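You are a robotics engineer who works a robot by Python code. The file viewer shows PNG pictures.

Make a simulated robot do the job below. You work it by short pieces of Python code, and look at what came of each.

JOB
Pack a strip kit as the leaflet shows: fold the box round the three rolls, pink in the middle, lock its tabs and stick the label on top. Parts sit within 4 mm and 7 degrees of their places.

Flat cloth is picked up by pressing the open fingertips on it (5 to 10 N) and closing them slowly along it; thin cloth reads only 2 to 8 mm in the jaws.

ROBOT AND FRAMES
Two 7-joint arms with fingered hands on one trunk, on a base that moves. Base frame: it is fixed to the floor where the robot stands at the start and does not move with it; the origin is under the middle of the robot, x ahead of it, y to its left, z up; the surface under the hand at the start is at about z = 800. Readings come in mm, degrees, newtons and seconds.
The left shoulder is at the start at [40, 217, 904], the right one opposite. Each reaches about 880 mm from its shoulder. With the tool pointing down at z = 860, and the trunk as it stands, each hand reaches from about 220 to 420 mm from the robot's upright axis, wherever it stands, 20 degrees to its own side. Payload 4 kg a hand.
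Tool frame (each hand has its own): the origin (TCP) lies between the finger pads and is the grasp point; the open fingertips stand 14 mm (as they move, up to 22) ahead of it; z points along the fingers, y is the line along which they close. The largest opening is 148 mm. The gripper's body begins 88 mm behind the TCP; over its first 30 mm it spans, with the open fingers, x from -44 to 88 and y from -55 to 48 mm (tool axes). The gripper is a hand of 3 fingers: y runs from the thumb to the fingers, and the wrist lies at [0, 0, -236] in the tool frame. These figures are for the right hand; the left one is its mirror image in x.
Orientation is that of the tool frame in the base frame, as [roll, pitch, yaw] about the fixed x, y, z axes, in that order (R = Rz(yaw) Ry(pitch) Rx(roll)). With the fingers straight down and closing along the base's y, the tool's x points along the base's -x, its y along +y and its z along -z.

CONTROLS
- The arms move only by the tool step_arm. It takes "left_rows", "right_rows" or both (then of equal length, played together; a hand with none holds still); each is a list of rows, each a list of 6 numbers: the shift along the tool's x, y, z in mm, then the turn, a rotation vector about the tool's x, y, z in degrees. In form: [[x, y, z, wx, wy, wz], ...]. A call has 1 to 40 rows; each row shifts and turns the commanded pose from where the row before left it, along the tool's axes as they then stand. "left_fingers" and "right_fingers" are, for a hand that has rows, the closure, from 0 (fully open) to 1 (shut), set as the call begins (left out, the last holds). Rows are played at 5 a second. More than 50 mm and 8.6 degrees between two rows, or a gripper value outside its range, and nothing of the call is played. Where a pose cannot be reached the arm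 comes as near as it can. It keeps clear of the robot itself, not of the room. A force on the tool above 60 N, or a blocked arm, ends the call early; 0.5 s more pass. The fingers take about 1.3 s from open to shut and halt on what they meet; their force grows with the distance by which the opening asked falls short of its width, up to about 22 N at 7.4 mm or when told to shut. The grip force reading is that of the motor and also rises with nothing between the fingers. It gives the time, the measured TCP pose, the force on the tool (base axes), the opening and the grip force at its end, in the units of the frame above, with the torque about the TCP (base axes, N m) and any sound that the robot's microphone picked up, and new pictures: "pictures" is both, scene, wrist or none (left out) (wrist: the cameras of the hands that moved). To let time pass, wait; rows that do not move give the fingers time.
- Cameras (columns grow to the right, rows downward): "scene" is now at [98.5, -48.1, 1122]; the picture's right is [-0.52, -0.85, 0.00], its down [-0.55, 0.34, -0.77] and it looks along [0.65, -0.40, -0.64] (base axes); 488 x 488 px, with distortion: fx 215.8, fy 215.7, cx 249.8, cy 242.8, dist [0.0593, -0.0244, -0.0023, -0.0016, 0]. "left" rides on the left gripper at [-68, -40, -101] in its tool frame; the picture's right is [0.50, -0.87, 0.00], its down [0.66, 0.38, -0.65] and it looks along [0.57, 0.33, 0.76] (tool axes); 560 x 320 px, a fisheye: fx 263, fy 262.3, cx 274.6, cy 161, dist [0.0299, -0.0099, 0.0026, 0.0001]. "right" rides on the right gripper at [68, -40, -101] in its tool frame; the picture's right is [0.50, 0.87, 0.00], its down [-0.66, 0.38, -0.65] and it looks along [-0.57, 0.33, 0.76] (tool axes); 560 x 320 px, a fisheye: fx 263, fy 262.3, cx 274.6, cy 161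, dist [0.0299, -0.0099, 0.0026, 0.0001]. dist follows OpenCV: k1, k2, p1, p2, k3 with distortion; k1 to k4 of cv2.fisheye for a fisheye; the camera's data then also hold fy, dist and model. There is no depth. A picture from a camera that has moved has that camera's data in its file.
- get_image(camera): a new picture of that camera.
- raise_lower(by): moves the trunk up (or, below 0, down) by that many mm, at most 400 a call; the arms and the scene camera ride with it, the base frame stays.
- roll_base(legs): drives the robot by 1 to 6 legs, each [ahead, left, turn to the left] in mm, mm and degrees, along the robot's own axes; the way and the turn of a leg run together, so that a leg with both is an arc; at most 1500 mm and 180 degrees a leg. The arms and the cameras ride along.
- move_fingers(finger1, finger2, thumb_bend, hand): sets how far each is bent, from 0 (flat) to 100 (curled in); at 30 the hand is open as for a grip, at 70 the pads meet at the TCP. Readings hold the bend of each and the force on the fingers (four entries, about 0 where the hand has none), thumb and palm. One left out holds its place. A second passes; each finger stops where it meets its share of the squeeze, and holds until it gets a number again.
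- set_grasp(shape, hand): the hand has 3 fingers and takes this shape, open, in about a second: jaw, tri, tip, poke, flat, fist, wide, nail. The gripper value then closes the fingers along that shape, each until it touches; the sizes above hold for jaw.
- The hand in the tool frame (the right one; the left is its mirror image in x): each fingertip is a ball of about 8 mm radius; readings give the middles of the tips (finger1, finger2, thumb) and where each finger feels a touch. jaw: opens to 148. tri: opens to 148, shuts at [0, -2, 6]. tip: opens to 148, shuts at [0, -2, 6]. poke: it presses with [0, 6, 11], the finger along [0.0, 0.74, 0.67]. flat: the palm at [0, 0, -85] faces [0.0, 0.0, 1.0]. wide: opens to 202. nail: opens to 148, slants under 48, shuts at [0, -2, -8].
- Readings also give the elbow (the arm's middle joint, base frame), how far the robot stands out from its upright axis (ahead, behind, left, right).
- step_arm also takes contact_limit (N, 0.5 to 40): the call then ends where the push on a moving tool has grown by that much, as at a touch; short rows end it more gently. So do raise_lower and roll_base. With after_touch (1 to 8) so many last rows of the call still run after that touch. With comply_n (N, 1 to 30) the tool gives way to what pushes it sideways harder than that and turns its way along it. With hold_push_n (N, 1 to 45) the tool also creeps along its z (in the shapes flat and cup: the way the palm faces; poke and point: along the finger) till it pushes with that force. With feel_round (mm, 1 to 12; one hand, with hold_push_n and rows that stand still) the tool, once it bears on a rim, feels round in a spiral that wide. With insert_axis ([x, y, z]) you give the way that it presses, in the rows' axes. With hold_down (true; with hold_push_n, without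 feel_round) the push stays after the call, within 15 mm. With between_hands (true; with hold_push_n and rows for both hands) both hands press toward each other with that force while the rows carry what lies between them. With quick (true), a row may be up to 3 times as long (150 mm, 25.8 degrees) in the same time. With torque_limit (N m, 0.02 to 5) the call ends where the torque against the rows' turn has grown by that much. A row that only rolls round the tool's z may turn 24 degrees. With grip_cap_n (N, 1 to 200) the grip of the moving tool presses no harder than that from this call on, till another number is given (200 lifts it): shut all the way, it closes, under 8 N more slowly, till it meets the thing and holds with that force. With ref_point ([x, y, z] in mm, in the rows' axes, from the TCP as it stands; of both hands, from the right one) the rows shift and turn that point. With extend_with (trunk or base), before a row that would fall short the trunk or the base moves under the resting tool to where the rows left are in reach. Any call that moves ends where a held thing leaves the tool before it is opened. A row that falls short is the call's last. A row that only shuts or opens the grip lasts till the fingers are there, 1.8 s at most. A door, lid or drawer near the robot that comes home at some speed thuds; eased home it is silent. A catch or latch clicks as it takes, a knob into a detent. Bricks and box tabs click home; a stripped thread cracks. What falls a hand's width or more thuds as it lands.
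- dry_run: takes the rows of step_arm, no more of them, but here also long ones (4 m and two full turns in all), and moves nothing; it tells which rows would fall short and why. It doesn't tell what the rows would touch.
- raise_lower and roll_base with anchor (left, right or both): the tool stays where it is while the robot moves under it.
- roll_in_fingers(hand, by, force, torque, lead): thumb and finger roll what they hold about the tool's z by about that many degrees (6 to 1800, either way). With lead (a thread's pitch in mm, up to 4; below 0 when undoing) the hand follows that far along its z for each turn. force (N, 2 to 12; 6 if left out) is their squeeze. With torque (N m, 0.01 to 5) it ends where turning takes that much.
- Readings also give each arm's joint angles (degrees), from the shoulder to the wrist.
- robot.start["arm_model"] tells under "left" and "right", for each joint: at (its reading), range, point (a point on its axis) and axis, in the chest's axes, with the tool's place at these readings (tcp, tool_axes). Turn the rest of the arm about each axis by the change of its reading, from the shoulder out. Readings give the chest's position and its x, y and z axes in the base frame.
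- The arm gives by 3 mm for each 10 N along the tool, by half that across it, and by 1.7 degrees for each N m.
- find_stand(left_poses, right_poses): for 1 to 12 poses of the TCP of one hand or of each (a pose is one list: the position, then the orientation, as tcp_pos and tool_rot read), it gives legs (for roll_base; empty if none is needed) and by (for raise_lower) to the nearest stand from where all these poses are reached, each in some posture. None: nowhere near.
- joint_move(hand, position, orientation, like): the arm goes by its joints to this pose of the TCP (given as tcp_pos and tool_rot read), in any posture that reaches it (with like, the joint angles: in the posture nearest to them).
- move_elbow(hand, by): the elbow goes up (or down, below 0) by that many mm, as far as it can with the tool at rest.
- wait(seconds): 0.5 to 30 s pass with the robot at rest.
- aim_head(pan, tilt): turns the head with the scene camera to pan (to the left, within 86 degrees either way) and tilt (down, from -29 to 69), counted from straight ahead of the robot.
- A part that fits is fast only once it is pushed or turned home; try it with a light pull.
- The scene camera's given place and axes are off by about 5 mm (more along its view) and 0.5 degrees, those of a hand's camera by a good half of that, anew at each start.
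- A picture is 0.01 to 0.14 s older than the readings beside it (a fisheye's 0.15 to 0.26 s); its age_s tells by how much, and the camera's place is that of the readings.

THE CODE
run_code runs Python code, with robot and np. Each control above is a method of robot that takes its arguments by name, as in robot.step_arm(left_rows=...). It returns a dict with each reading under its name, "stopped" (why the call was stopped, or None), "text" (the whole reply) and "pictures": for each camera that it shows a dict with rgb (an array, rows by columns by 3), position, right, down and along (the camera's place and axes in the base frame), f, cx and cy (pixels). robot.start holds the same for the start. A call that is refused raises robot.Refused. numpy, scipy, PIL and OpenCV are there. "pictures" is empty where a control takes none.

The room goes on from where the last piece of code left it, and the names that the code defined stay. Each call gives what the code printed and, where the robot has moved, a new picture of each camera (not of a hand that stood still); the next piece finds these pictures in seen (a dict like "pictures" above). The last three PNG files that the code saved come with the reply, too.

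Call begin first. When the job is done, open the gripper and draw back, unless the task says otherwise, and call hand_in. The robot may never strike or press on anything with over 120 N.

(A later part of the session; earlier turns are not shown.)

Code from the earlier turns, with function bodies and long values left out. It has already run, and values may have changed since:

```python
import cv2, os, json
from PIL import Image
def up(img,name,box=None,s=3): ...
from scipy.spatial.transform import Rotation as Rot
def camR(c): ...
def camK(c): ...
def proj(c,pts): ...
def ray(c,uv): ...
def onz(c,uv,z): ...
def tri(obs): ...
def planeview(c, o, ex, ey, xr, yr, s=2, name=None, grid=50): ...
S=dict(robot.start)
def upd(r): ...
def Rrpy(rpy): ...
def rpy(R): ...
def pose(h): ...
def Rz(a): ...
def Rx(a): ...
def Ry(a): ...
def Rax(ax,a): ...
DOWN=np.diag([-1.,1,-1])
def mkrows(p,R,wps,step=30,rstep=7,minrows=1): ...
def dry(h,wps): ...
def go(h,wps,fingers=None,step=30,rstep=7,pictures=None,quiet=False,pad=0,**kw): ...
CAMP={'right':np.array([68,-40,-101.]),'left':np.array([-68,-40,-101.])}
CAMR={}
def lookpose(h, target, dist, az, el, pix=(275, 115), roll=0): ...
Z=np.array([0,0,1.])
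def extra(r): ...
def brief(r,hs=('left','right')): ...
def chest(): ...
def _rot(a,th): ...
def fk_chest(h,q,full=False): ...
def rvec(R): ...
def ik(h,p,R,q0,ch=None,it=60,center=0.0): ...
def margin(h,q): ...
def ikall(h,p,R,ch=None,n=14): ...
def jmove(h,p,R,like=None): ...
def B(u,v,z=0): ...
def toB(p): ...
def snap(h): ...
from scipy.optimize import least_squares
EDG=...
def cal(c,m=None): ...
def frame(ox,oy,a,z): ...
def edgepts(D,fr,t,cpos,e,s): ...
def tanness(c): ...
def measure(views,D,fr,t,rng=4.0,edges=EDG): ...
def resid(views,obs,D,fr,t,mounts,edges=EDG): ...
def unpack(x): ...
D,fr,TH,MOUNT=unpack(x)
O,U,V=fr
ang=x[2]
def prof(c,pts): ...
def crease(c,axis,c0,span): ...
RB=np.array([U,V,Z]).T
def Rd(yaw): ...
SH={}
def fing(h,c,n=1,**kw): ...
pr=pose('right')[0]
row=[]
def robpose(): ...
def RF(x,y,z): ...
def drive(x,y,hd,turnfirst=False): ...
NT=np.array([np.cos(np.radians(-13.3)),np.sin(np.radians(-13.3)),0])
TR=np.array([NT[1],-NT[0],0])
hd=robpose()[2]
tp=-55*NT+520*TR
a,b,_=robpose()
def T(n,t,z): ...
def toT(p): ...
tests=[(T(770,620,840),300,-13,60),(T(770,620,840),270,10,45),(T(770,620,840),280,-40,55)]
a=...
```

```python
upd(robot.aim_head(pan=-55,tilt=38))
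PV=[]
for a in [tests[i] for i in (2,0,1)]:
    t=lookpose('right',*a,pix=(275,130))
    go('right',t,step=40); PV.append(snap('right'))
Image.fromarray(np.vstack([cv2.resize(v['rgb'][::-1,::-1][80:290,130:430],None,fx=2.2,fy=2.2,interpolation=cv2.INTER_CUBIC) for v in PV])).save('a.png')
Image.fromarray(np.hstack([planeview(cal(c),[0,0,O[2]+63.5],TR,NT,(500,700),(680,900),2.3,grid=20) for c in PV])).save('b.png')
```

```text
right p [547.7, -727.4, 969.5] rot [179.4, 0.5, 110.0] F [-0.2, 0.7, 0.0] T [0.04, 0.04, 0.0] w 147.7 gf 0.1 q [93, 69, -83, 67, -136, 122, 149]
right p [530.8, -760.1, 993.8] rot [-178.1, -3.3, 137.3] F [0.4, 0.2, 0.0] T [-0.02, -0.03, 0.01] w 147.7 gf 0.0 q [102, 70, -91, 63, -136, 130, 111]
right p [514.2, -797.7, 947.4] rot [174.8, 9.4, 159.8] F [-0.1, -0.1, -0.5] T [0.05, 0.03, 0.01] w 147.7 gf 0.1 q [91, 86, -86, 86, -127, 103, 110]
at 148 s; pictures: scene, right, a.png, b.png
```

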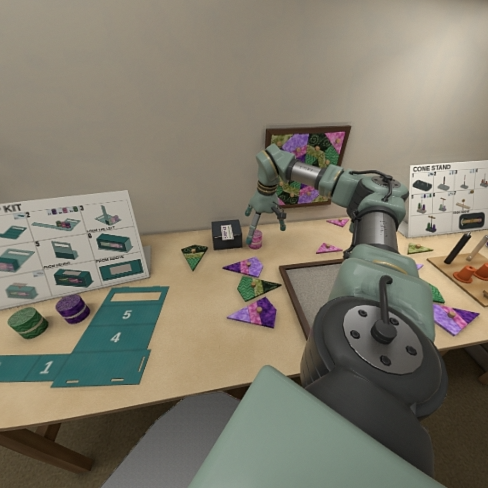

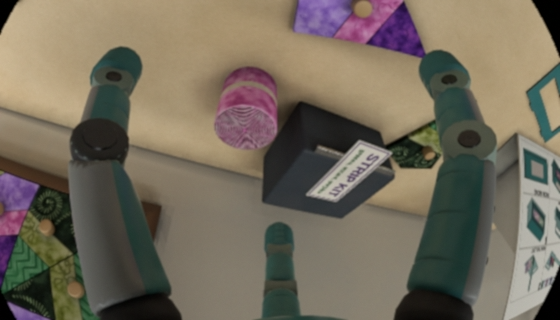

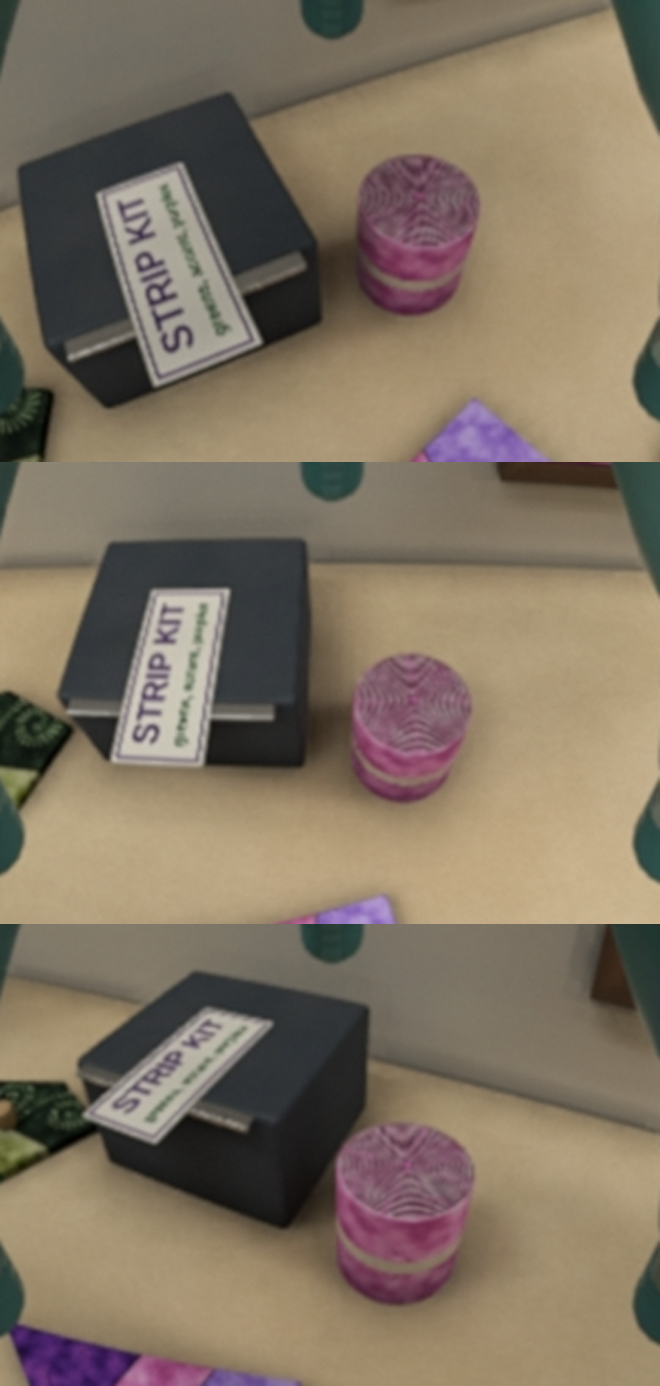

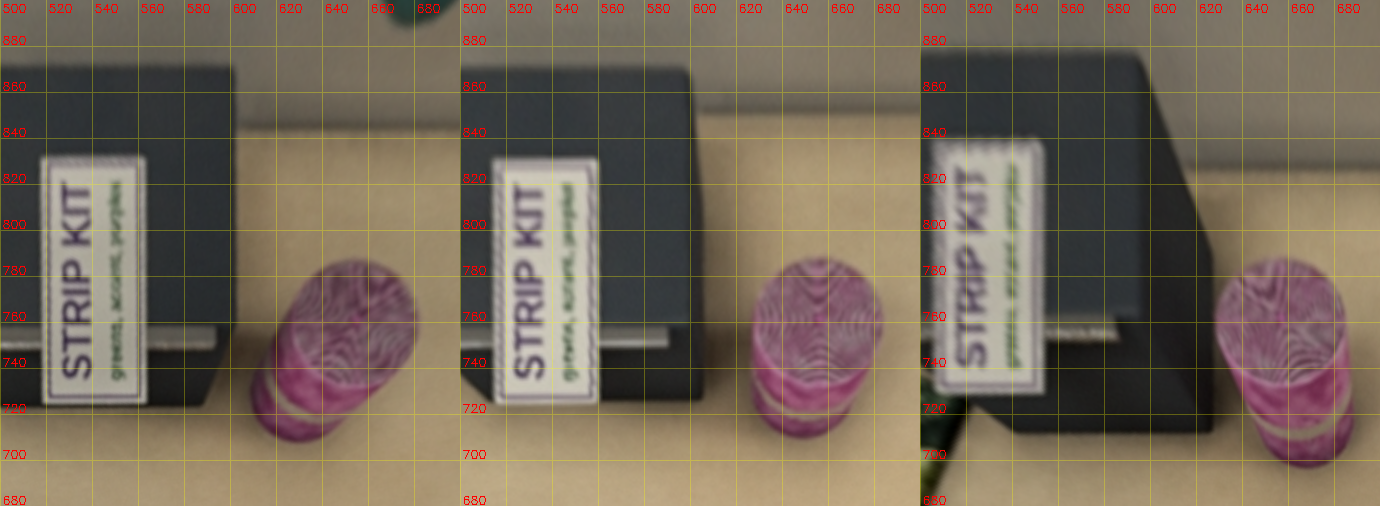

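```python
ZT=O[2]
pink=T(760,655.5,ZT)
Rg=Rz(-23.3)@DOWN
def fix(h,p,R,tol=0.7,n=2,**kw):
    for i in range(n):
        p0,R0=pose(h)
        if np.linalg.norm(p0-p)<tol and np.degrees(np.linalg.norm(rvec(R0.T@R)))<0.6: break
        go(h,(p,R),quiet=True,pad=1,**kw)
print(dry('right',[(pink+[0,0,130],Rg),(pink+[0,0,44],Rg)]))
go('right',[(pink+[0,0,150],Rg)],fingers=0.45,step=30)
go('right',[(pink+[0,0,95],Rg)],step=20,pad=1)
c=snap('right'); print(toT(pose('right')[0]))
planeview(cal(c),[0,0,ZT+63.5],TR,NT,(560,740),(680,860),4,'a.png',grid=20);
```

```text
every row is in reach
right fingertips at the last pose, as now bent (base frame): [[539.0, -747.0, 838.0], [669.0, -803.0, 838.0], [555.0, -888.0, 838.0]]
right p [587.6, -813.6, 949.6] rot [179.9, -0.1, 156.5] F [-0.1, 0.4, -0.2] T [-0.01, -0.02, 0.0] w 82.5 gf 2.4 q [94, 63, -90, 36, -129, 114, 81]
right p [590.1, -812.4, 897.2] rot [-180.0, -0.2, 156.5] F [0.1, 0.5, -0.3] T [0.0, 0.03, 0.0] w 80.9 gf 0.0 q [85, 62, -86, 35, -124, 106, 85]
[761.1 655.  897.2]
at 152 s; pictures: scene, right, a.png
```

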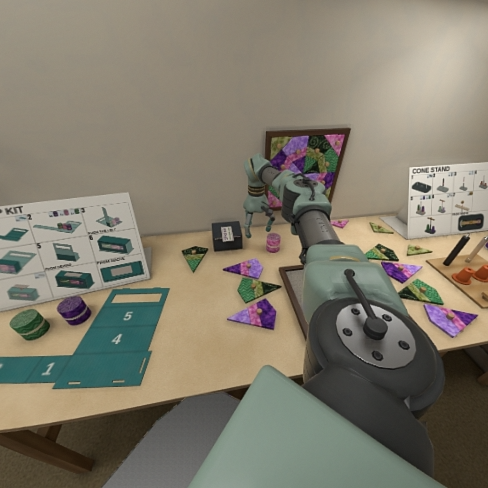

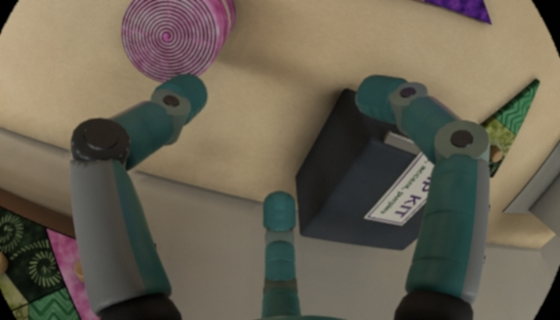

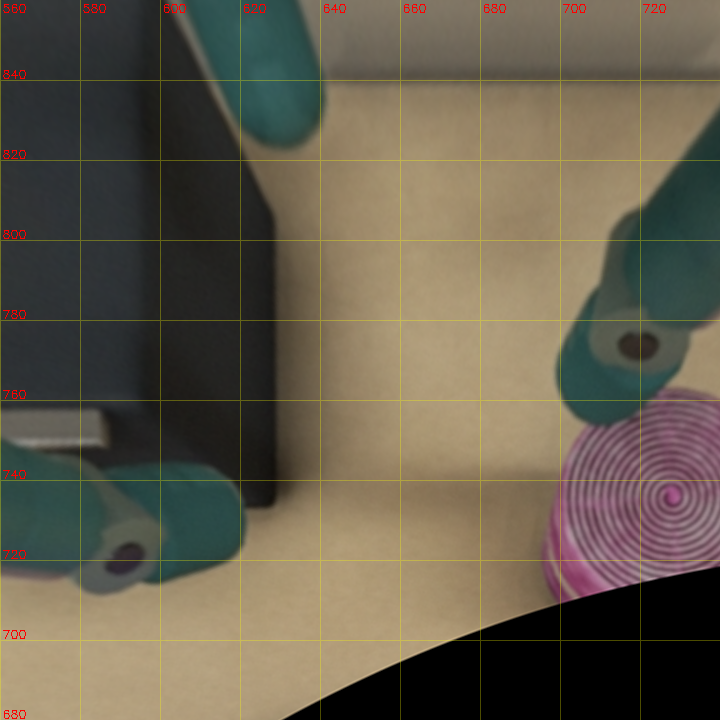

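```python
go('right',[(pink+[0,0,150],Rg)],step=25)
go('right',[(T(720,725,ZT+150),Rg)],step=25,pad=1)
c=snap('right')
def findroll(c,guess,ex,ey,z,rad=28):
    # circle fit of the top face rim in the plane z
    return planeview(cal(c),[guess[0],guess[1],z],ex,ey,(-50,50),(-50,50),6,grid=10)
a=findroll(c,T(736,728,0),TR,NT,ZT+63.5)
go('right',[(T(736,728,ZT+100),Rg)],step=20,pad=1)
c2=snap('right'); b=findroll(c2,T(736,728,0),TR,NT,ZT+63.5)
Image.fromarray(np.hstack([a,b])).save('a.png')
```

```text
right p [587.1, -812.3, 949.3] rot [-180.0, 0.2, 157.1] F [-0.3, -0.7, 0.3] T [0.01, 0.0, -0.02] w 80.9 gf 0.1 q [93, 64, -90, 38, -129, 114, 82]
right p [534.9, -871.1, 951.8] rot [-180.0, 0.3, 156.5] F [0.5, 0.3, -0.5] T [0.0, -0.01, 0.0] w 80.9 gf 0.1 q [95, 78, -89, 57, -132, 117, 85]
right p [547.8, -877.4, 901.0] rot [180.0, -0.3, 156.5] F [0.0, -0.1, -0.1] T [0.0, 0.02, -0.02] w 80.9 gf 0.1 q [86, 75, -87, 48, -124, 107, 85]
at 157 s; pictures: scene, right, a.png
```

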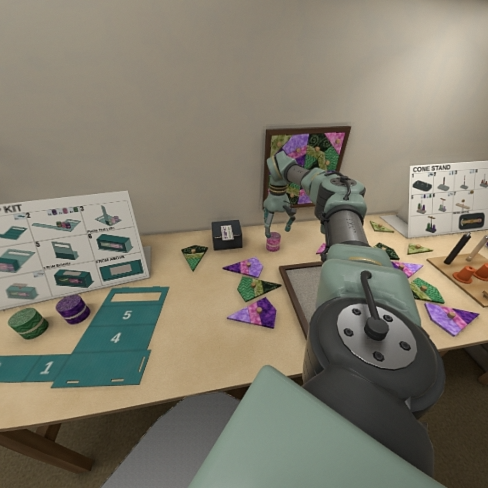

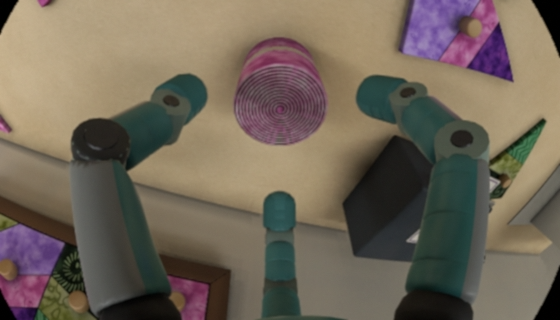

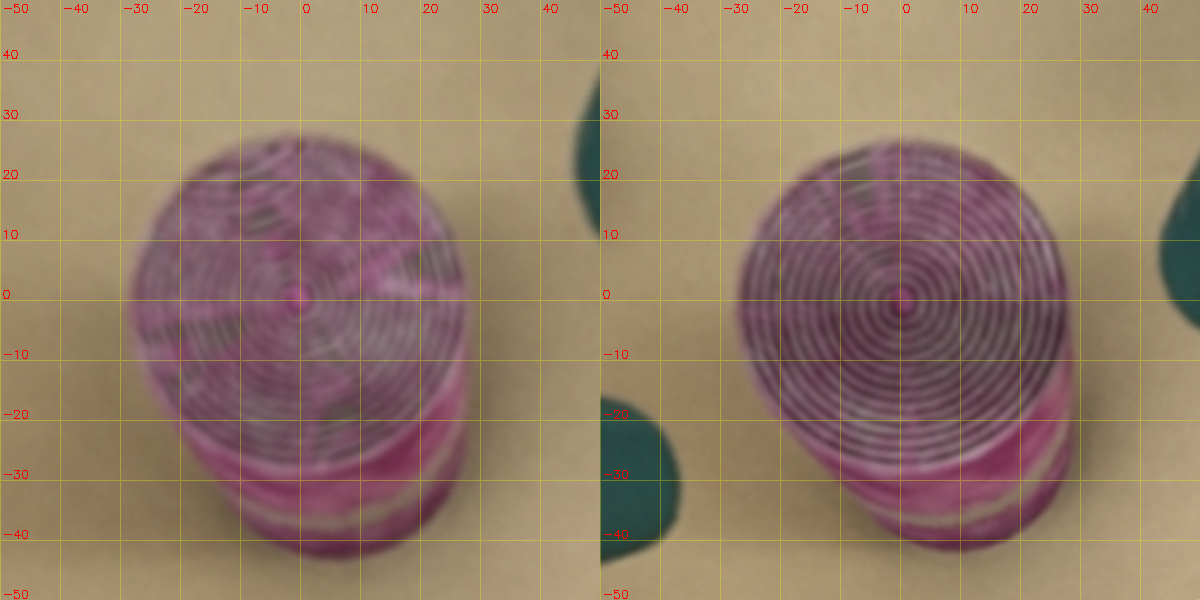

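```python
pink=T(735.8,728,ZT)
r=go('right',[(pink+[0,0,46],Rg)],step=10,contact_limit=4)
if not r['stopped']:
    fix('right',pink+[0,0,46],Rg)
    c=snap('right'); a=findroll(c,pink,TR,NT,ZT+63.5)
    r=fing('right',1.0,3,grip_cap_n=7); brief(r,('right',)); print(S['right_finger forces'],S['right_fingertips'])
    c=snap('right'); b=findroll(c,pink,TR,NT,ZT+63.5); gp=pose('right')[0]; print(toT(gp))
    Image.fromarray(np.hstack([a,b])).save('a.png')
    go('right',[(pink+[0,0,60],Rg)],step=7); go('right',[(pink+[0,0,190],Rg)],step=25,pad=2)
```

```text
right p [549.3, -876.9, 845.7] rot [-179.8, 0.0, 157.1] F [-0.1, 0.4, 0.7] T [-0.01, 0.0, -0.03] w 80.9 gf 0.1 q [76, 74, -85, 46, -116, 97, 88]
right p [548.9, -878.6, 847.9] rot [-179.8, -0.1, 156.6] F [0.4, 0.1, 0.7] T [-0.02, -0.05, -0.02] w 52.2 gf 7.4 q [76, 74, -85, 46, -117, 98, 88]
[5.7, 5.5, 0.1, 0.0, 5.1, 0.0] [[30.1, 16.9, 6.3], [-30.5, 17.1, 5.7], [0.3, -32.9, 5.8]]
[736.4 728.7 847.9]
right p [549.0, -877.4, 861.2] rot [-179.8, -0.1, 156.6] F [0.1, -0.3, -0.6] T [0.02, 0.03, 0.01] w 52.3 gf 7.2 q [78, 74, -85, 47, -118, 100, 88]
right p [546.4, -878.1, 990.4] rot [179.7, 0.3, 156.9] F [1.0, -1.1, -1.0] T [-0.01, -0.02, 0.0] w 52.3 gf 6.4 q [102, 75, -90, 48, -139, 124, 75]
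at 166 s; pictures: scene, right, a.png
```

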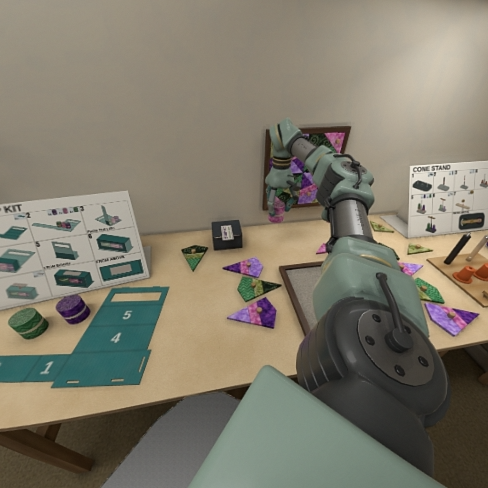

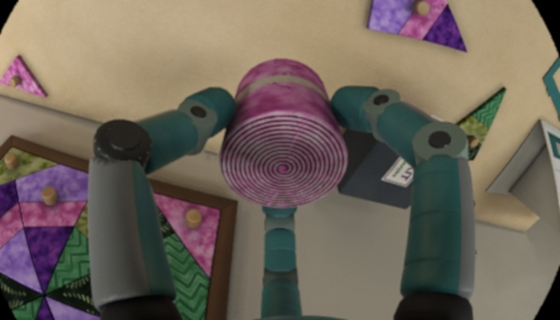

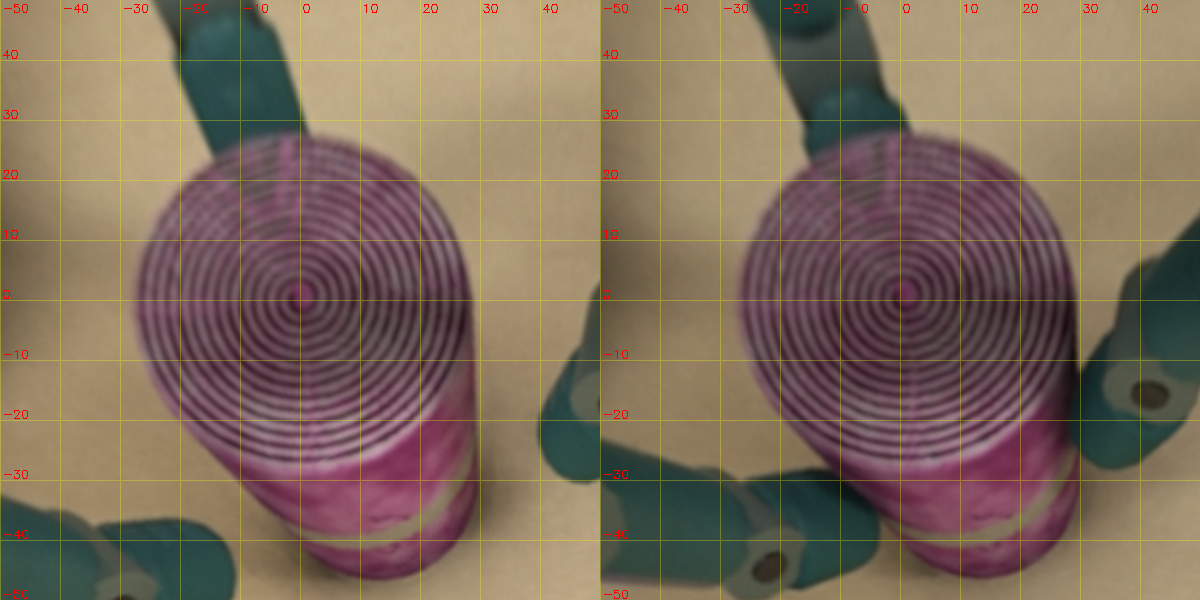

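```python
hd=robpose()[2]
go('right',(RF(370,-300,1020),Rz(hd-45)@DOWN),step=30)
tp=B(10,-450); print(toT(tp))
a,b,_=robpose(); drive(a,b,-13.3)
drive(tp[0],tp[1],-18)
upd(robot.aim_head(pan=-3,tilt=45)); brief({'text':''})
```

```text
right p [301.8, -543.2, 1020.9] rot [-179.8, -0.2, 167.4] F [-1.0, 1.0, -0.1] T [0.01, 0.0, 0.01] w 52.6 gf 6.7 q [97, 64, -77, 126, -123, 131, 152]
[-49.6  66.9 800.8]
[-173.2 -490.9  -13.2] [-175.3, -487.3, -13.2] None []
[-62.6 -55.5 -18.2] [-65.6, -52.3, -18.3] None []
left p [386.2, 89.0, 1062.4] rot [-179.8, 0.0, 21.9] F [-0.4, -0.4, 0.5] T [0.01, 0.03, -0.03] w 148.3 gf 0.0 q [118, 58, -96, 122, -109, 120, 153]
right p [193.7, -459.3, 1019.3] rot [-179.8, -0.2, 116.6] F [0.3, -0.3, -0.4] T [0.03, -0.02, 0.0] w 51.6 gf 6.8 q [97, 64, -77, 126, -123, 130, 152]
  >>
at 178 s; pictures: scene, right, left
```

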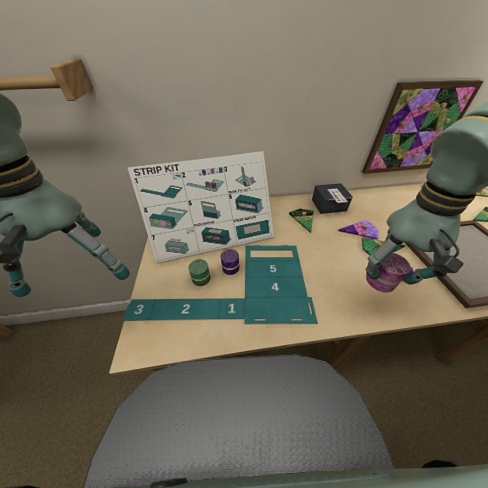

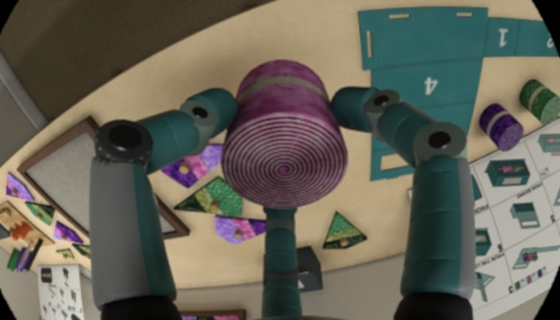

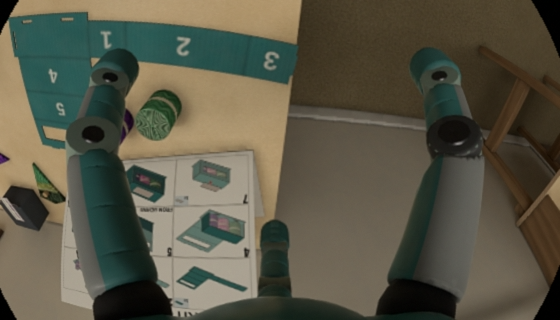

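```python
def setframe(ox,oy,a):
    global O,U,V,RB,ang
    O,U,V=frame(ox,oy,a,ZT); ang=a; RB=np.array([U,V,Z]).T
def refit(views,edges=EDG,apply=True,rngs=(6,3.5,3)):
    y=np.array([O[0],O[1],ang])
    for rg in rngs:
        obs=measure(views,D,frame(*y,ZT),TH,rg,edges)
        s=least_squares(lambda y: resid(views,obs,D,frame(*y,ZT),TH,MOUNT,edges),y,loss='soft_l1',f_scale=0.5); y=s.x
    o2,u2,v2=frame(*y,ZT); cen=o2+92*u2-34*v2
    print('fit n',len(obs),'med',round(float(np.median(abs(s.fun))),2),'centre shift (u,v)',(toB(cen)[:2]-[92,-34]).round(2).tolist(),'dang',round(y[2]-ang,2))
    if apply: setframe(*y)
    return y
CU,CV=92.2,-34.0
go('right',(B(CU,CV,150),Rd(180)),step=30,pad=1)
c1=snap('right'); refit([c1],apply=False)
go('right',(B(CU,CV,75),Rd(180)),step=20,pad=1)
c2=snap('right'); refit([c2],apply=False); refit([c1,c2])
planeview(cal(c2),O+TH*Z,U,V,(-20,220),(-90,60),5,'a.png',grid=10);
```

```text
right p [295.2, -279.7, 952.2] rot [-179.9, -0.3, 159.2] F [0.2, 0.2, -0.8] T [0.01, -0.03, 0.02] w 51.6 gf 7.1 q [90, 30, -82, 119, -127, 119, 141]
fit n 45 med 0.1 centre shift (u,v) [0.77, -0.68] dang -0.0
right p [294.1, -279.7, 877.2] rot [-179.8, 0.4, 158.6] F [-0.4, 0.8, -1.3] T [0.03, 0.0, 0.01] w 51.8 gf 7.6 q [81, 31, -87, 119, -135, 113, 144]
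fit n 76 med 0.12 centre shift (u,v) [0.67, 0.16] dang 0.11
fit n 119 med 0.29 centre shift (u,v) [0.71, -0.04] dang 0.09
at 183 s; pictures: scene, right, a.png
```

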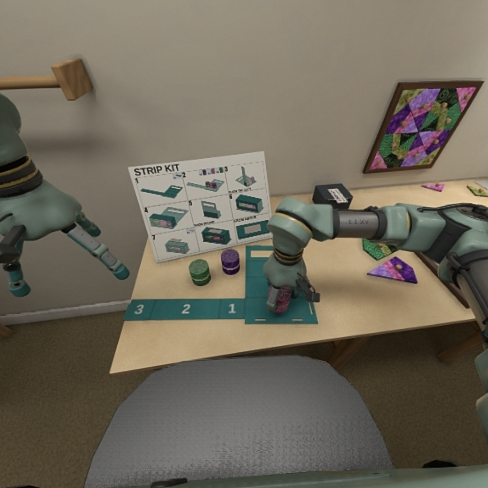

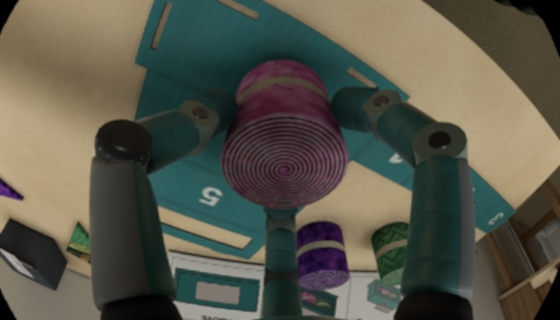

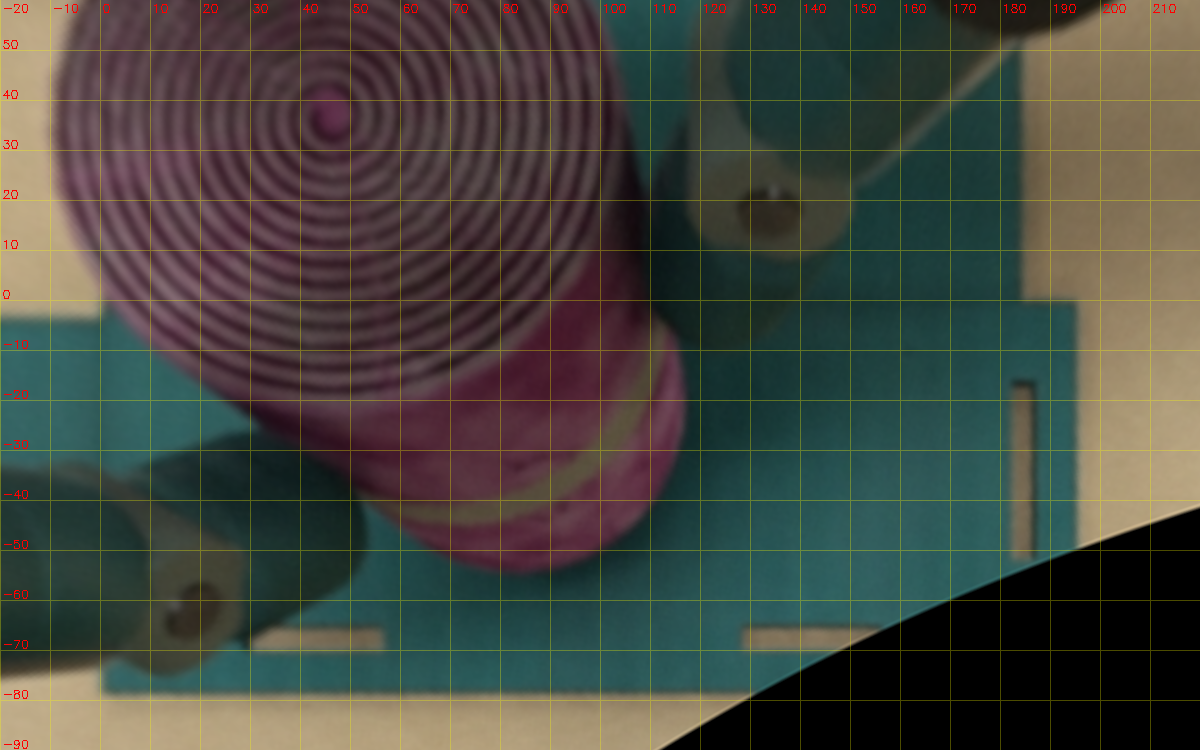

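```python
def rollview(c,u,v,z,s=6,half=40):
    return planeview(cal(c),B(u,v,z),U,V,(-half,half),(-half,half),s,grid=10)
def campose(c):
    # tool pose from the camera's place (less noisy)
    h=c['hand']; R=Rot.from_matrix(camR(c).T@CAMR[h]).as_matrix(); return c['position']-R@CAMP[h],R
go('right',(B(CU,CV,54),Rd(180)),step=8,pad=1)
c=snap('right'); print(toB(pose('right')[0]),toB(campose(c)[0]))
zt=toB(campose(c)[0])[2]
Image.fromarray(np.hstack([rollview(c,CU,CV,zt-47+63.5),rollview(c,CU,CV,zt-47)])).save('a.png')
```

```text
right p [296.0, -281.5, 853.8] rot [179.9, -0.4, 159.1] F [-0.5, -0.5, -1.1] T [0.01, 0.02, 0.02] w 51.8 gf 7.5 q [78, 31, -88, 118, -136, 111, 143]
[ 93.2 -33.2  54.4] [ 92.3 -34.5  51.5]
at 185 s; pictures: scene, right, a.png
```

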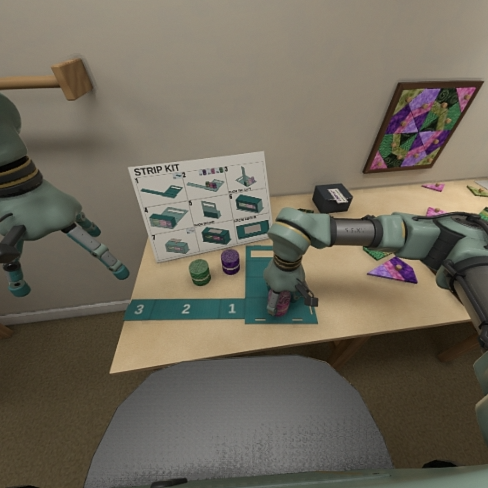

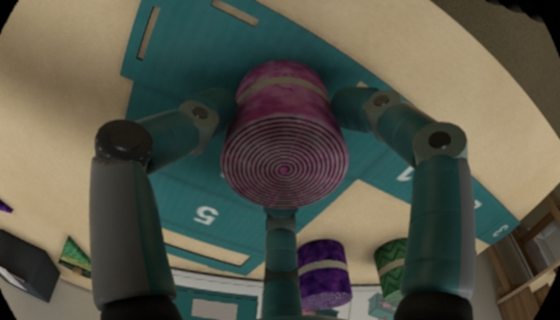

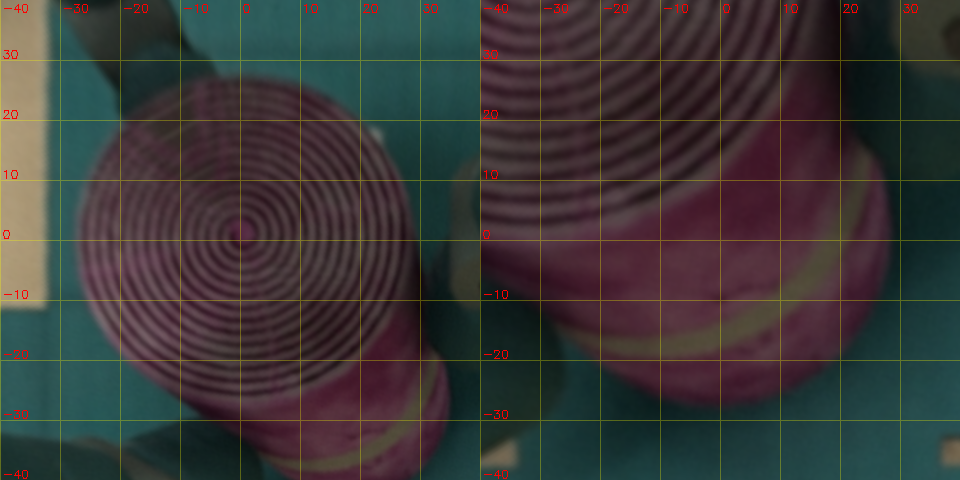

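```python
def rel(h,d,n=1,**kw):
    # shift by d (base axes) in n rows, without re-reading the pose
    p,R=pose(h); dd=R.T@np.asarray(d,float)/n
    pad=kw.pop('pad',0); f=kw.pop('fingers',None)
    a={h+'_rows':[[float(x) for x in dd]+[0,0,0]]*n+[[0]*6]*pad}
    if f is not None: a[h+'_fingers']=float(f)
    r=upd(robot.step_arm(**a,**kw)); return r
r=rel('right',-0.4*U-0.3*V-8*Z,8,contact_limit=2); brief(r,('right',)); print(toB(pose('right')[0]))
```

```text
right p [295.7, -281.5, 850.9] rot [180.0, -0.4, 159.2] F [-0.4, -0.6, 0.8] T [-0.03, -0.02, -0.04] w 51.8 gf 7.2 q [78, 31, -88, 118, -137, 111, 143]
STOPPED: stopped in row 6 (right hand): the force on the tool changed by as much as was asked; the commanded pose now lies on the row's line, as far along as the tool got
  >> stopped in row 6 (right hand): the force on the tool changed by as much as was asked; the commanded pose now lies on the row's line, as far along as the tool got
[ 92.8 -32.7  50.1]
at 187 s; pictures: scene
```

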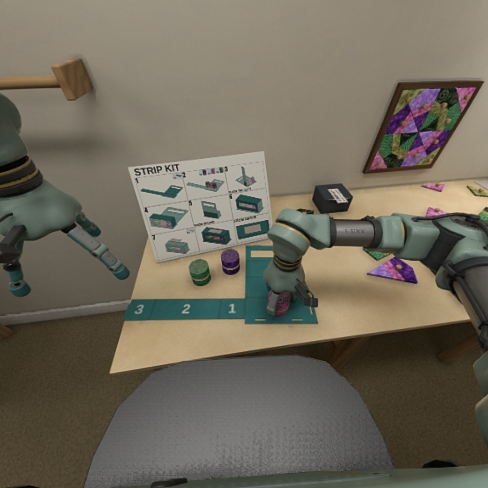

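```python
def brief(r,hs=('left','right')):
    for h in hs:
        p,R=pose(h); F=RB.T@np.array(S[h+'_wrist_force'])
        print(h,'B',toB(p),'rot',S[h+'_tool_rot'],'Fb',F,'T',S[h+'_torque'],'w',S[h+'_grip_width'],'gf',S[h+'_finger_force'],'q',np.round(S[h+'_joint angles']).astype(int).tolist())
    ex=extra(r)
    if r.get('stopped') and r['stopped'] not in ex: print('STOPPED:',r['stopped'])
    for l in ex:
        if l: print('  >>',l)
fing('right',0.57,2); fing('right',0.45,2)
c=snap('right'); a=rollview(c,CU,CV,TH+63.5)
go('right',(B(CU,CV,130),Rd(180)),step=15)
print(dry('right',[(B(-48,112,130),Rd(180)),(B(-48,112,47),Rd(180))]))
go('right',(B(-48,110,105),Rd(180)),step=30,pad=1)
c=snap('right'); b=rollview(c,-48,112,63.5)
Image.fromarray(np.hstack([a,b])).save('a.png')
```

```text
right B [ 90.5 -34.7 129.6] rot [179.9, 0.3, 159.2] Fb [-0.3 -0.3  0.3] T [0.04, -0.02, 0.02] w 80.4 gf 0.0 q [87, 31, -83, 120, -130, 118, 142]
every row is in reach
right fingertips at the last pose, as now bent (base frame): [[451.0, -166.0, 843.0], [529.0, -196.0, 843.0], [464.0, -248.0, 844.0]]
right B [-45.3 109.4 106.4] rot [-179.9, 0.2, 158.7] Fb [-0.7  0.2 -0.3] T [0.02, 0.0, 0.0] w 80.4 gf 0.0 q [88, 3, -88, 67, -129, 110, 121]
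at 194 s; pictures: scene, right, a.png
```

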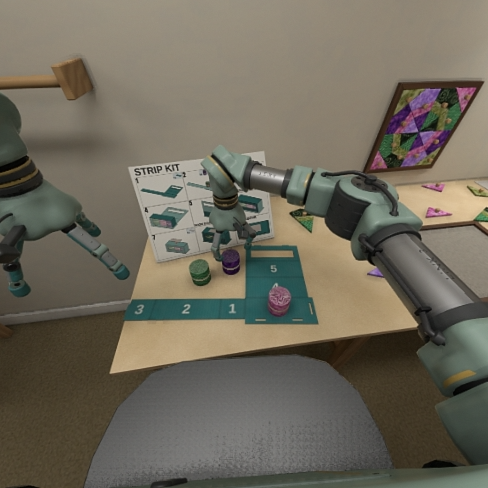

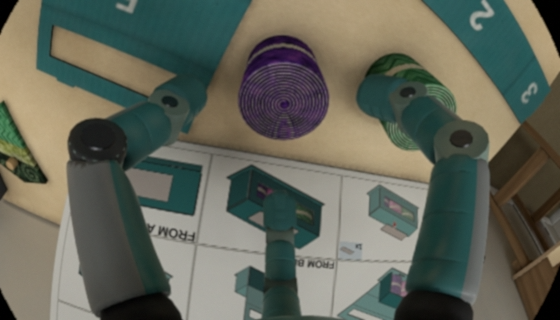

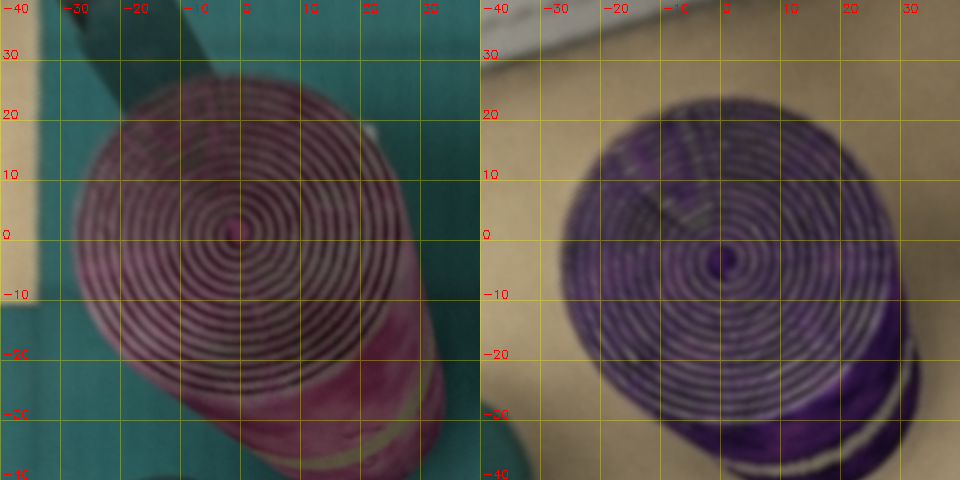

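```python
pu=B(-47.2,108.5,47)
r=go('right',(pu,Rd(180)),step=10,contact_limit=4)
assert not r['stopped']
fix('right',pu,Rd(180),tol=1.5)
c=snap('right'); a=rollview(c,-47.2,108.5,63.5)
r=fing('right',1.0,3,grip_cap_n=7); brief(r,('right',))
assert 48<S['right_grip_width']<58
c=snap('right'); HOLD=toB(campose(c)[0])[2]; print('hold height',HOLD)
go('right',(pu+14*Z,Rd(180)),step=7,quiet=True)
PITCH=59.5
go('right',[(B(-47,108,140),Rd(180)),(B(CU+PITCH+15,CV+5,140),Rd(180))],step=25)
r=go('right',[(B(CU+PITCH+8,CV,62),Rd(180)),(B(CU+PITCH,CV,55),Rd(180))],step=8,contact_limit=3)
c=snap('right'); refit([c],apply=False); zt=toB(campose(c)[0])[2]; print(zt)
Image.fromarray(np.hstack([a,rollview(c,CU+PITCH,CV,zt-HOLD+63.5),rollview(c,CU+PITCH,CV,zt-HOLD)])).save('a.png')
```

```text
right B [-50.  110.3  46.3] rot [-179.9, -0.3, 159.3] Fb [-0.7  0.4 -0.5] T [0.03, 0.02, -0.01] w 80.4 gf 0.0 q [82, 2, -89, 64, -130, 105, 122]
right B [-47.8 109.5  45.3] rot [-179.7, 0.1, 159.3] Fb [-0.3  0.3  0. ] T [-0.01, -0.02, 0.0] w 54.0 gf 6.9 q [82, 2, -89, 65, -131, 105, 122]
hold height 45.07652562028636
right B [164.8 -31.9 138.6] rot [-179.8, 0.1, 158.6] Fb [-0.6 -0.6 -0.8] T [0.02, -0.05, -0.02] w 52.8 gf 6.7 q [89, 43, -85, 123, -127, 116, 135]
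right B [151.7 -34.7  56.3] rot [179.8, 0.1, 159.2] Fb [-0.5  0.5 -0.6] T [0.0, 0.0, 0.0] w 52.8 gf 7.0 q [79, 41, -88, 122, -135, 109, 138]
fit n 60 med 0.11 centre shift (u,v) [0.21, 0.03] dang -0.1
53.88266431718387
at 210 s; pictures: scene, right, a.png
```

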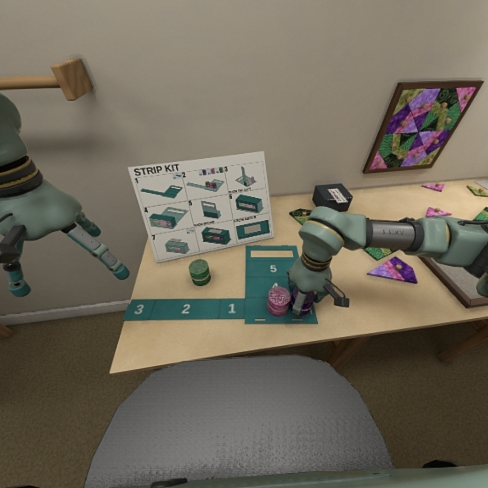

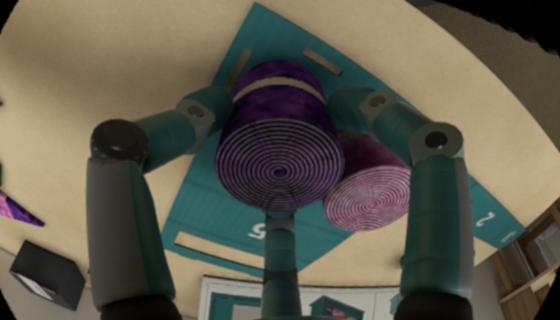

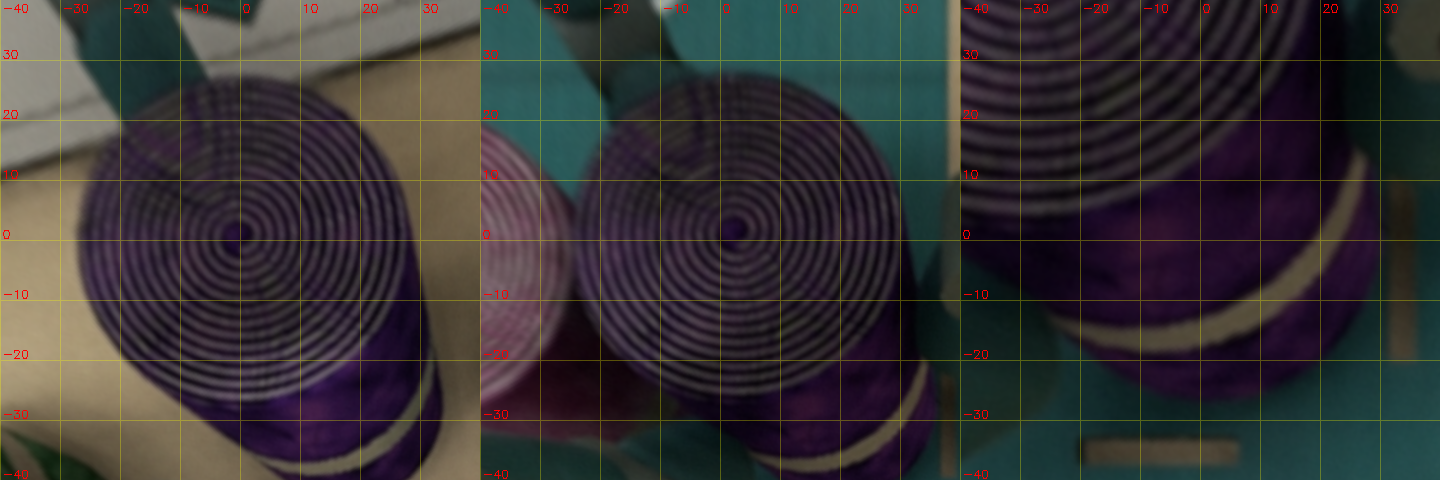

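```python
rel('right',-2.3*U-1.0*V-2*Z,2,pad=1)
c=snap('right'); zt=toB(campose(c)[0])[2]; a=rollview(c,CU+PITCH,CV,zt-HOLD+63.5)
r=rel('right',-9*Z,9,contact_limit=2); brief(r,('right',))
c=snap('right'); b=rollview(c,CU+PITCH,CV,TH+63.5)
Image.fromarray(np.hstack([a,b])).save('a.png')
```

```text
right B [150.3 -35.7  49.2] rot [180.0, 0.1, 159.3] Fb [-0.  -0.2  0.7] T [0.02, 0.01, -0.01] w 53.1 gf 6.5 q [78, 40, -88, 122, -136, 108, 139]
  >> stopped in row 8 (right hand): the force on the tool changed by as much as was asked; the commanded pose now lies on the row's line, as far along as the tool got
at 214 s; pictures: scene, right, a.png
```

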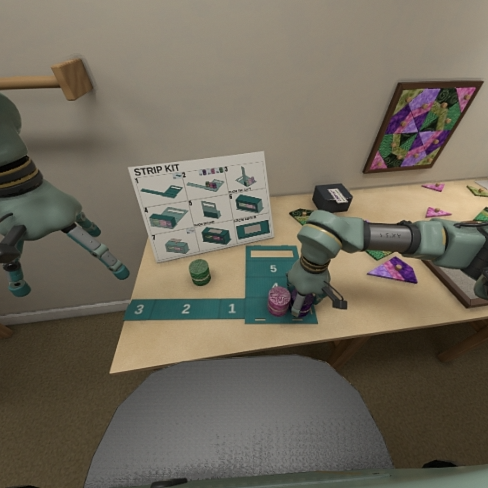

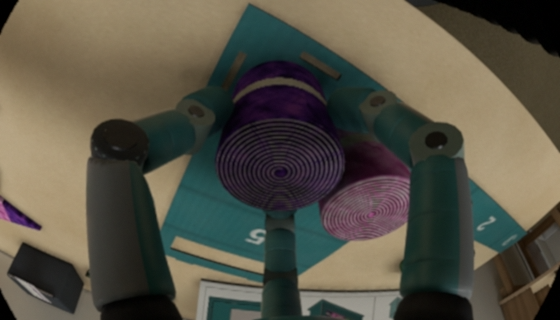

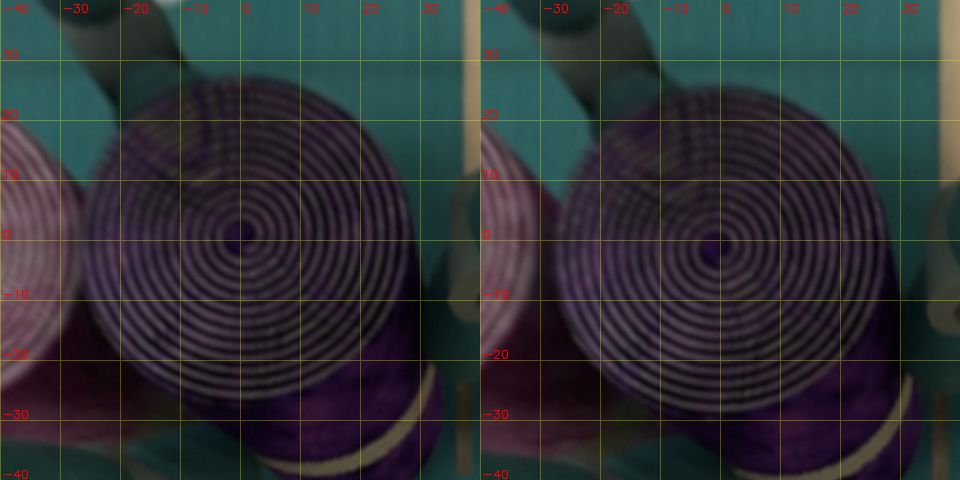

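```python
fing('right',0.57,2); fing('right',0.5,2)
rel('right',80*Z,6)
go('right',(B(140,-34,135),Rd(180)),step=15,pad=1)
c=snap('right'); refit([c],apply=False)
planeview(cal(c),B(0,0,TH+63.5),U,V,(0,200),(-80,10),6,'a.png',grid=10)
go('right',(B(290,-20,180),Rd(180)),step=35)
print(dry('left',[(B(-150,72,130),Rd(0)),(B(-150,72,47),Rd(0)),(B(-150,72,130),Rd(0)),(B(32,-34,130),Rd(0)),(B(32,-34,47),Rd(0))]))
go('left',(B(-150,70,150),Rd(0)),fingers=0.45,step=35)
go('left',(B(-150,70,105),Rd(0)),step=20,pad=1)
c=snap('left'); Image.fromarray(rollview(c,-150,70,63.5,half=50)).save('b.png')
```

```text
right B [139.8 -35.7 135.1] rot [179.9, -0.1, 158.7] Fb [ 0.3 -0.6  1.3] T [-0.02, 0.03, -0.02] w 72.8 gf 0.1 q [88, 39, -84, 122, -128, 117, 138]
fit n 48 med 0.14 centre shift (u,v) [0.11, -0.95] dang -0.03
right B [288.4 -18.  181.5] rot [179.8, -0.1, 159.4] Fb [0.  0.2 0.1] T [0.03, -0.01, 0.02] w 72.9 gf 0.0 q [96, 60, -86, 118, -123, 120, 110]
every row is in reach
left fingertips at the last pose, as now bent (base frame): [[234.0, -237.0, 842.0], [367.0, -287.0, 842.0], [345.0, -147.0, 842.0]]
left B [-150.2   70.7  150.1] rot [180.0, 0.1, -20.9] Fb [-0.2 -0.3  0.7] T [-0.02, -0.01, -0.01] w 81.4 gf 0.1 q [101, 29, -100, 93, -112, 101, 119]
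left B [-150.8   67.2  104.7] rot [180.0, 0.1, -20.9] Fb [ 0.8  0.2 -0.4] T [0.01, 0.01, 0.04] w 81.5 gf 0.1 q [96, 29, -101, 94, -115, 97, 121]
at 227 s; pictures: scene, right, left, a.png, b.png
```

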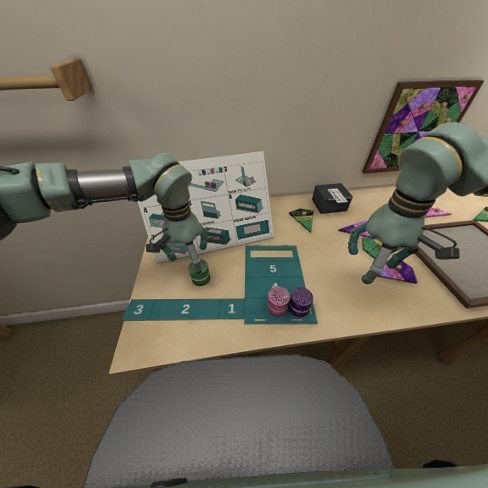

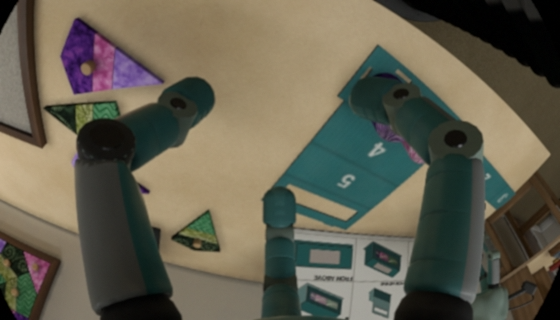

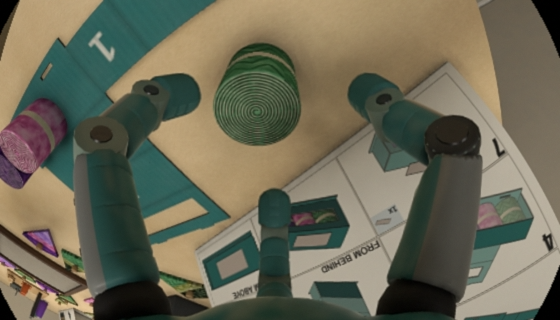

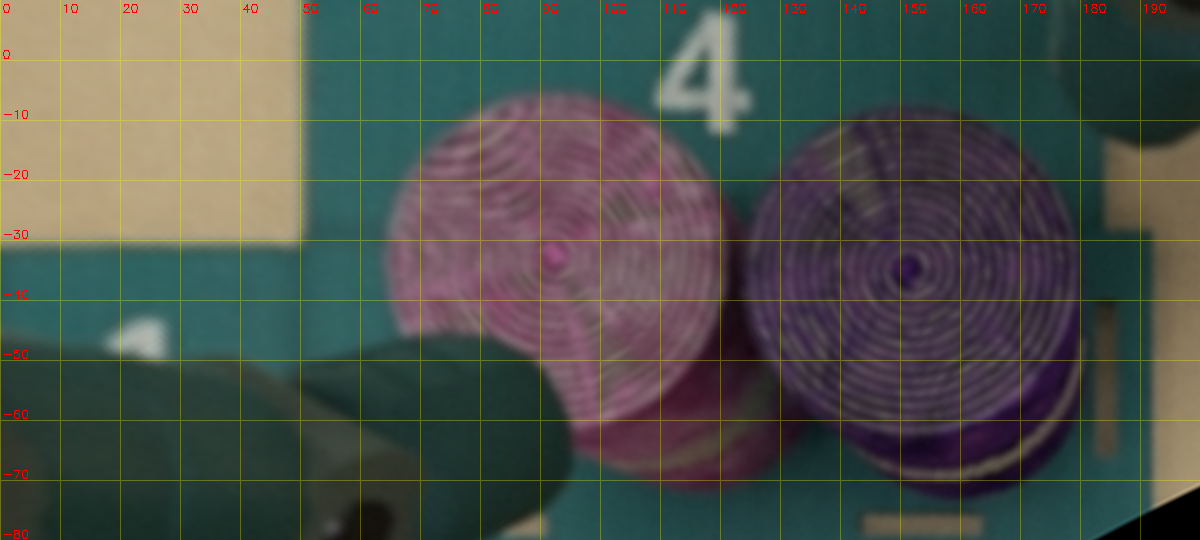

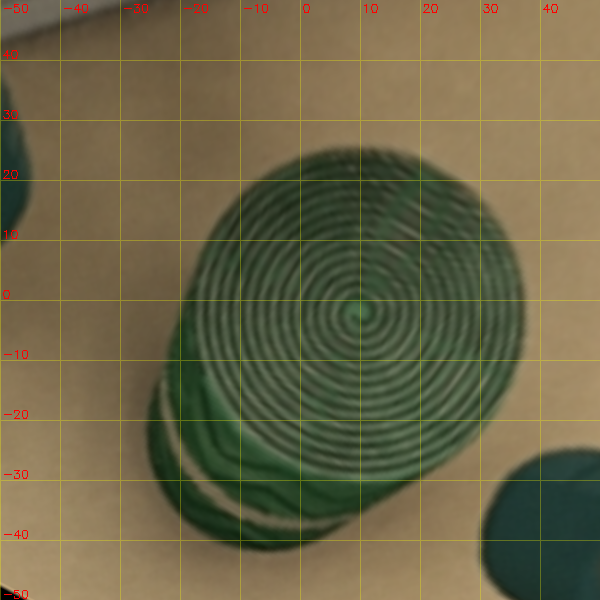

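```python
gr=B(-140.3,67.7,47)
go('left',(gr+50*Z,Rd(0)),step=10,quiet=True)
r=go('left',(gr,Rd(0)),step=10,contact_limit=4)
assert not r['stopped']
c=snap('left'); a=rollview(c,-140.3,67.7,63.5); print(toB(campose(c)[0]))
r=fing('left',1.0,3,grip_cap_n=7); brief(r,('left',))
assert 48<S['left_grip_width']<58
c=snap('left'); HOLD=toB(campose(c)[0])[2]; print('hold height',HOLD)
go('left',(gr+14*Z,Rd(0)),step=7,quiet=True)
go('left',[(B(-140,67,85),Rd(0)),(B(CU-PITCH-25,CV,75),Rd(0))],step=25)
r=go('left',[(B(CU-PITCH-8,CV,60),Rd(0)),(B(CU-PITCH-2,CV,55),Rd(0))],step=8,contact_limit=3)
c=snap('left'); refit([c],apply=False); zt=toB(campose(c)[0])[2]; print(zt)
Image.fromarray(np.hstack([a,rollview(c,CU-PITCH,CV,zt-HOLD+63.5),rollview(c,CU-PITCH,CV,zt-HOLD)])).save('a.png')
```

```text
left B [-141.    66.8   47.1] rot [179.9, -0.1, -20.9] Fb [ 0.3 -0.2 -0.5] T [-0.01, -0.01, 0.0] w 81.5 gf 0.0 q [90, 28, -102, 93, -119, 92, 125]
[-140.9   66.8   47.7]
left B [-141.1   66.7   46.9] rot [179.9, -0.1, -21.0] Fb [ 0.7 -0.3  0. ] T [0.04, 0.0, -0.02] w 51.6 gf 7.1 q [89, 28, -102, 93, -119, 92, 125]
hold height 47.63064446857072
left B [  7.4 -34.5  76.1] rot [180.0, 0.0, -21.0] Fb [-0.1  0.9 -1.6] T [0.0, 0.02, 0.01] w 50.9 gf 6.9 q [89, 12, -98, 106, -124, 99, 152]
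left B [ 30.6 -33.1  53.9] rot [180.0, 0.0, -21.0] Fb [ 0.3  0.8 -0.4] T [0.02, -0.01, 0.0] w 50.9 gf 6.6 q [86, 8, -99, 102, -126, 98, 152]
fit n 69 med 0.12 centre shift (u,v) [-3.19, 0.65] dang -0.2
54.22926062623958
at 239 s; pictures: scene, left, a.png
```

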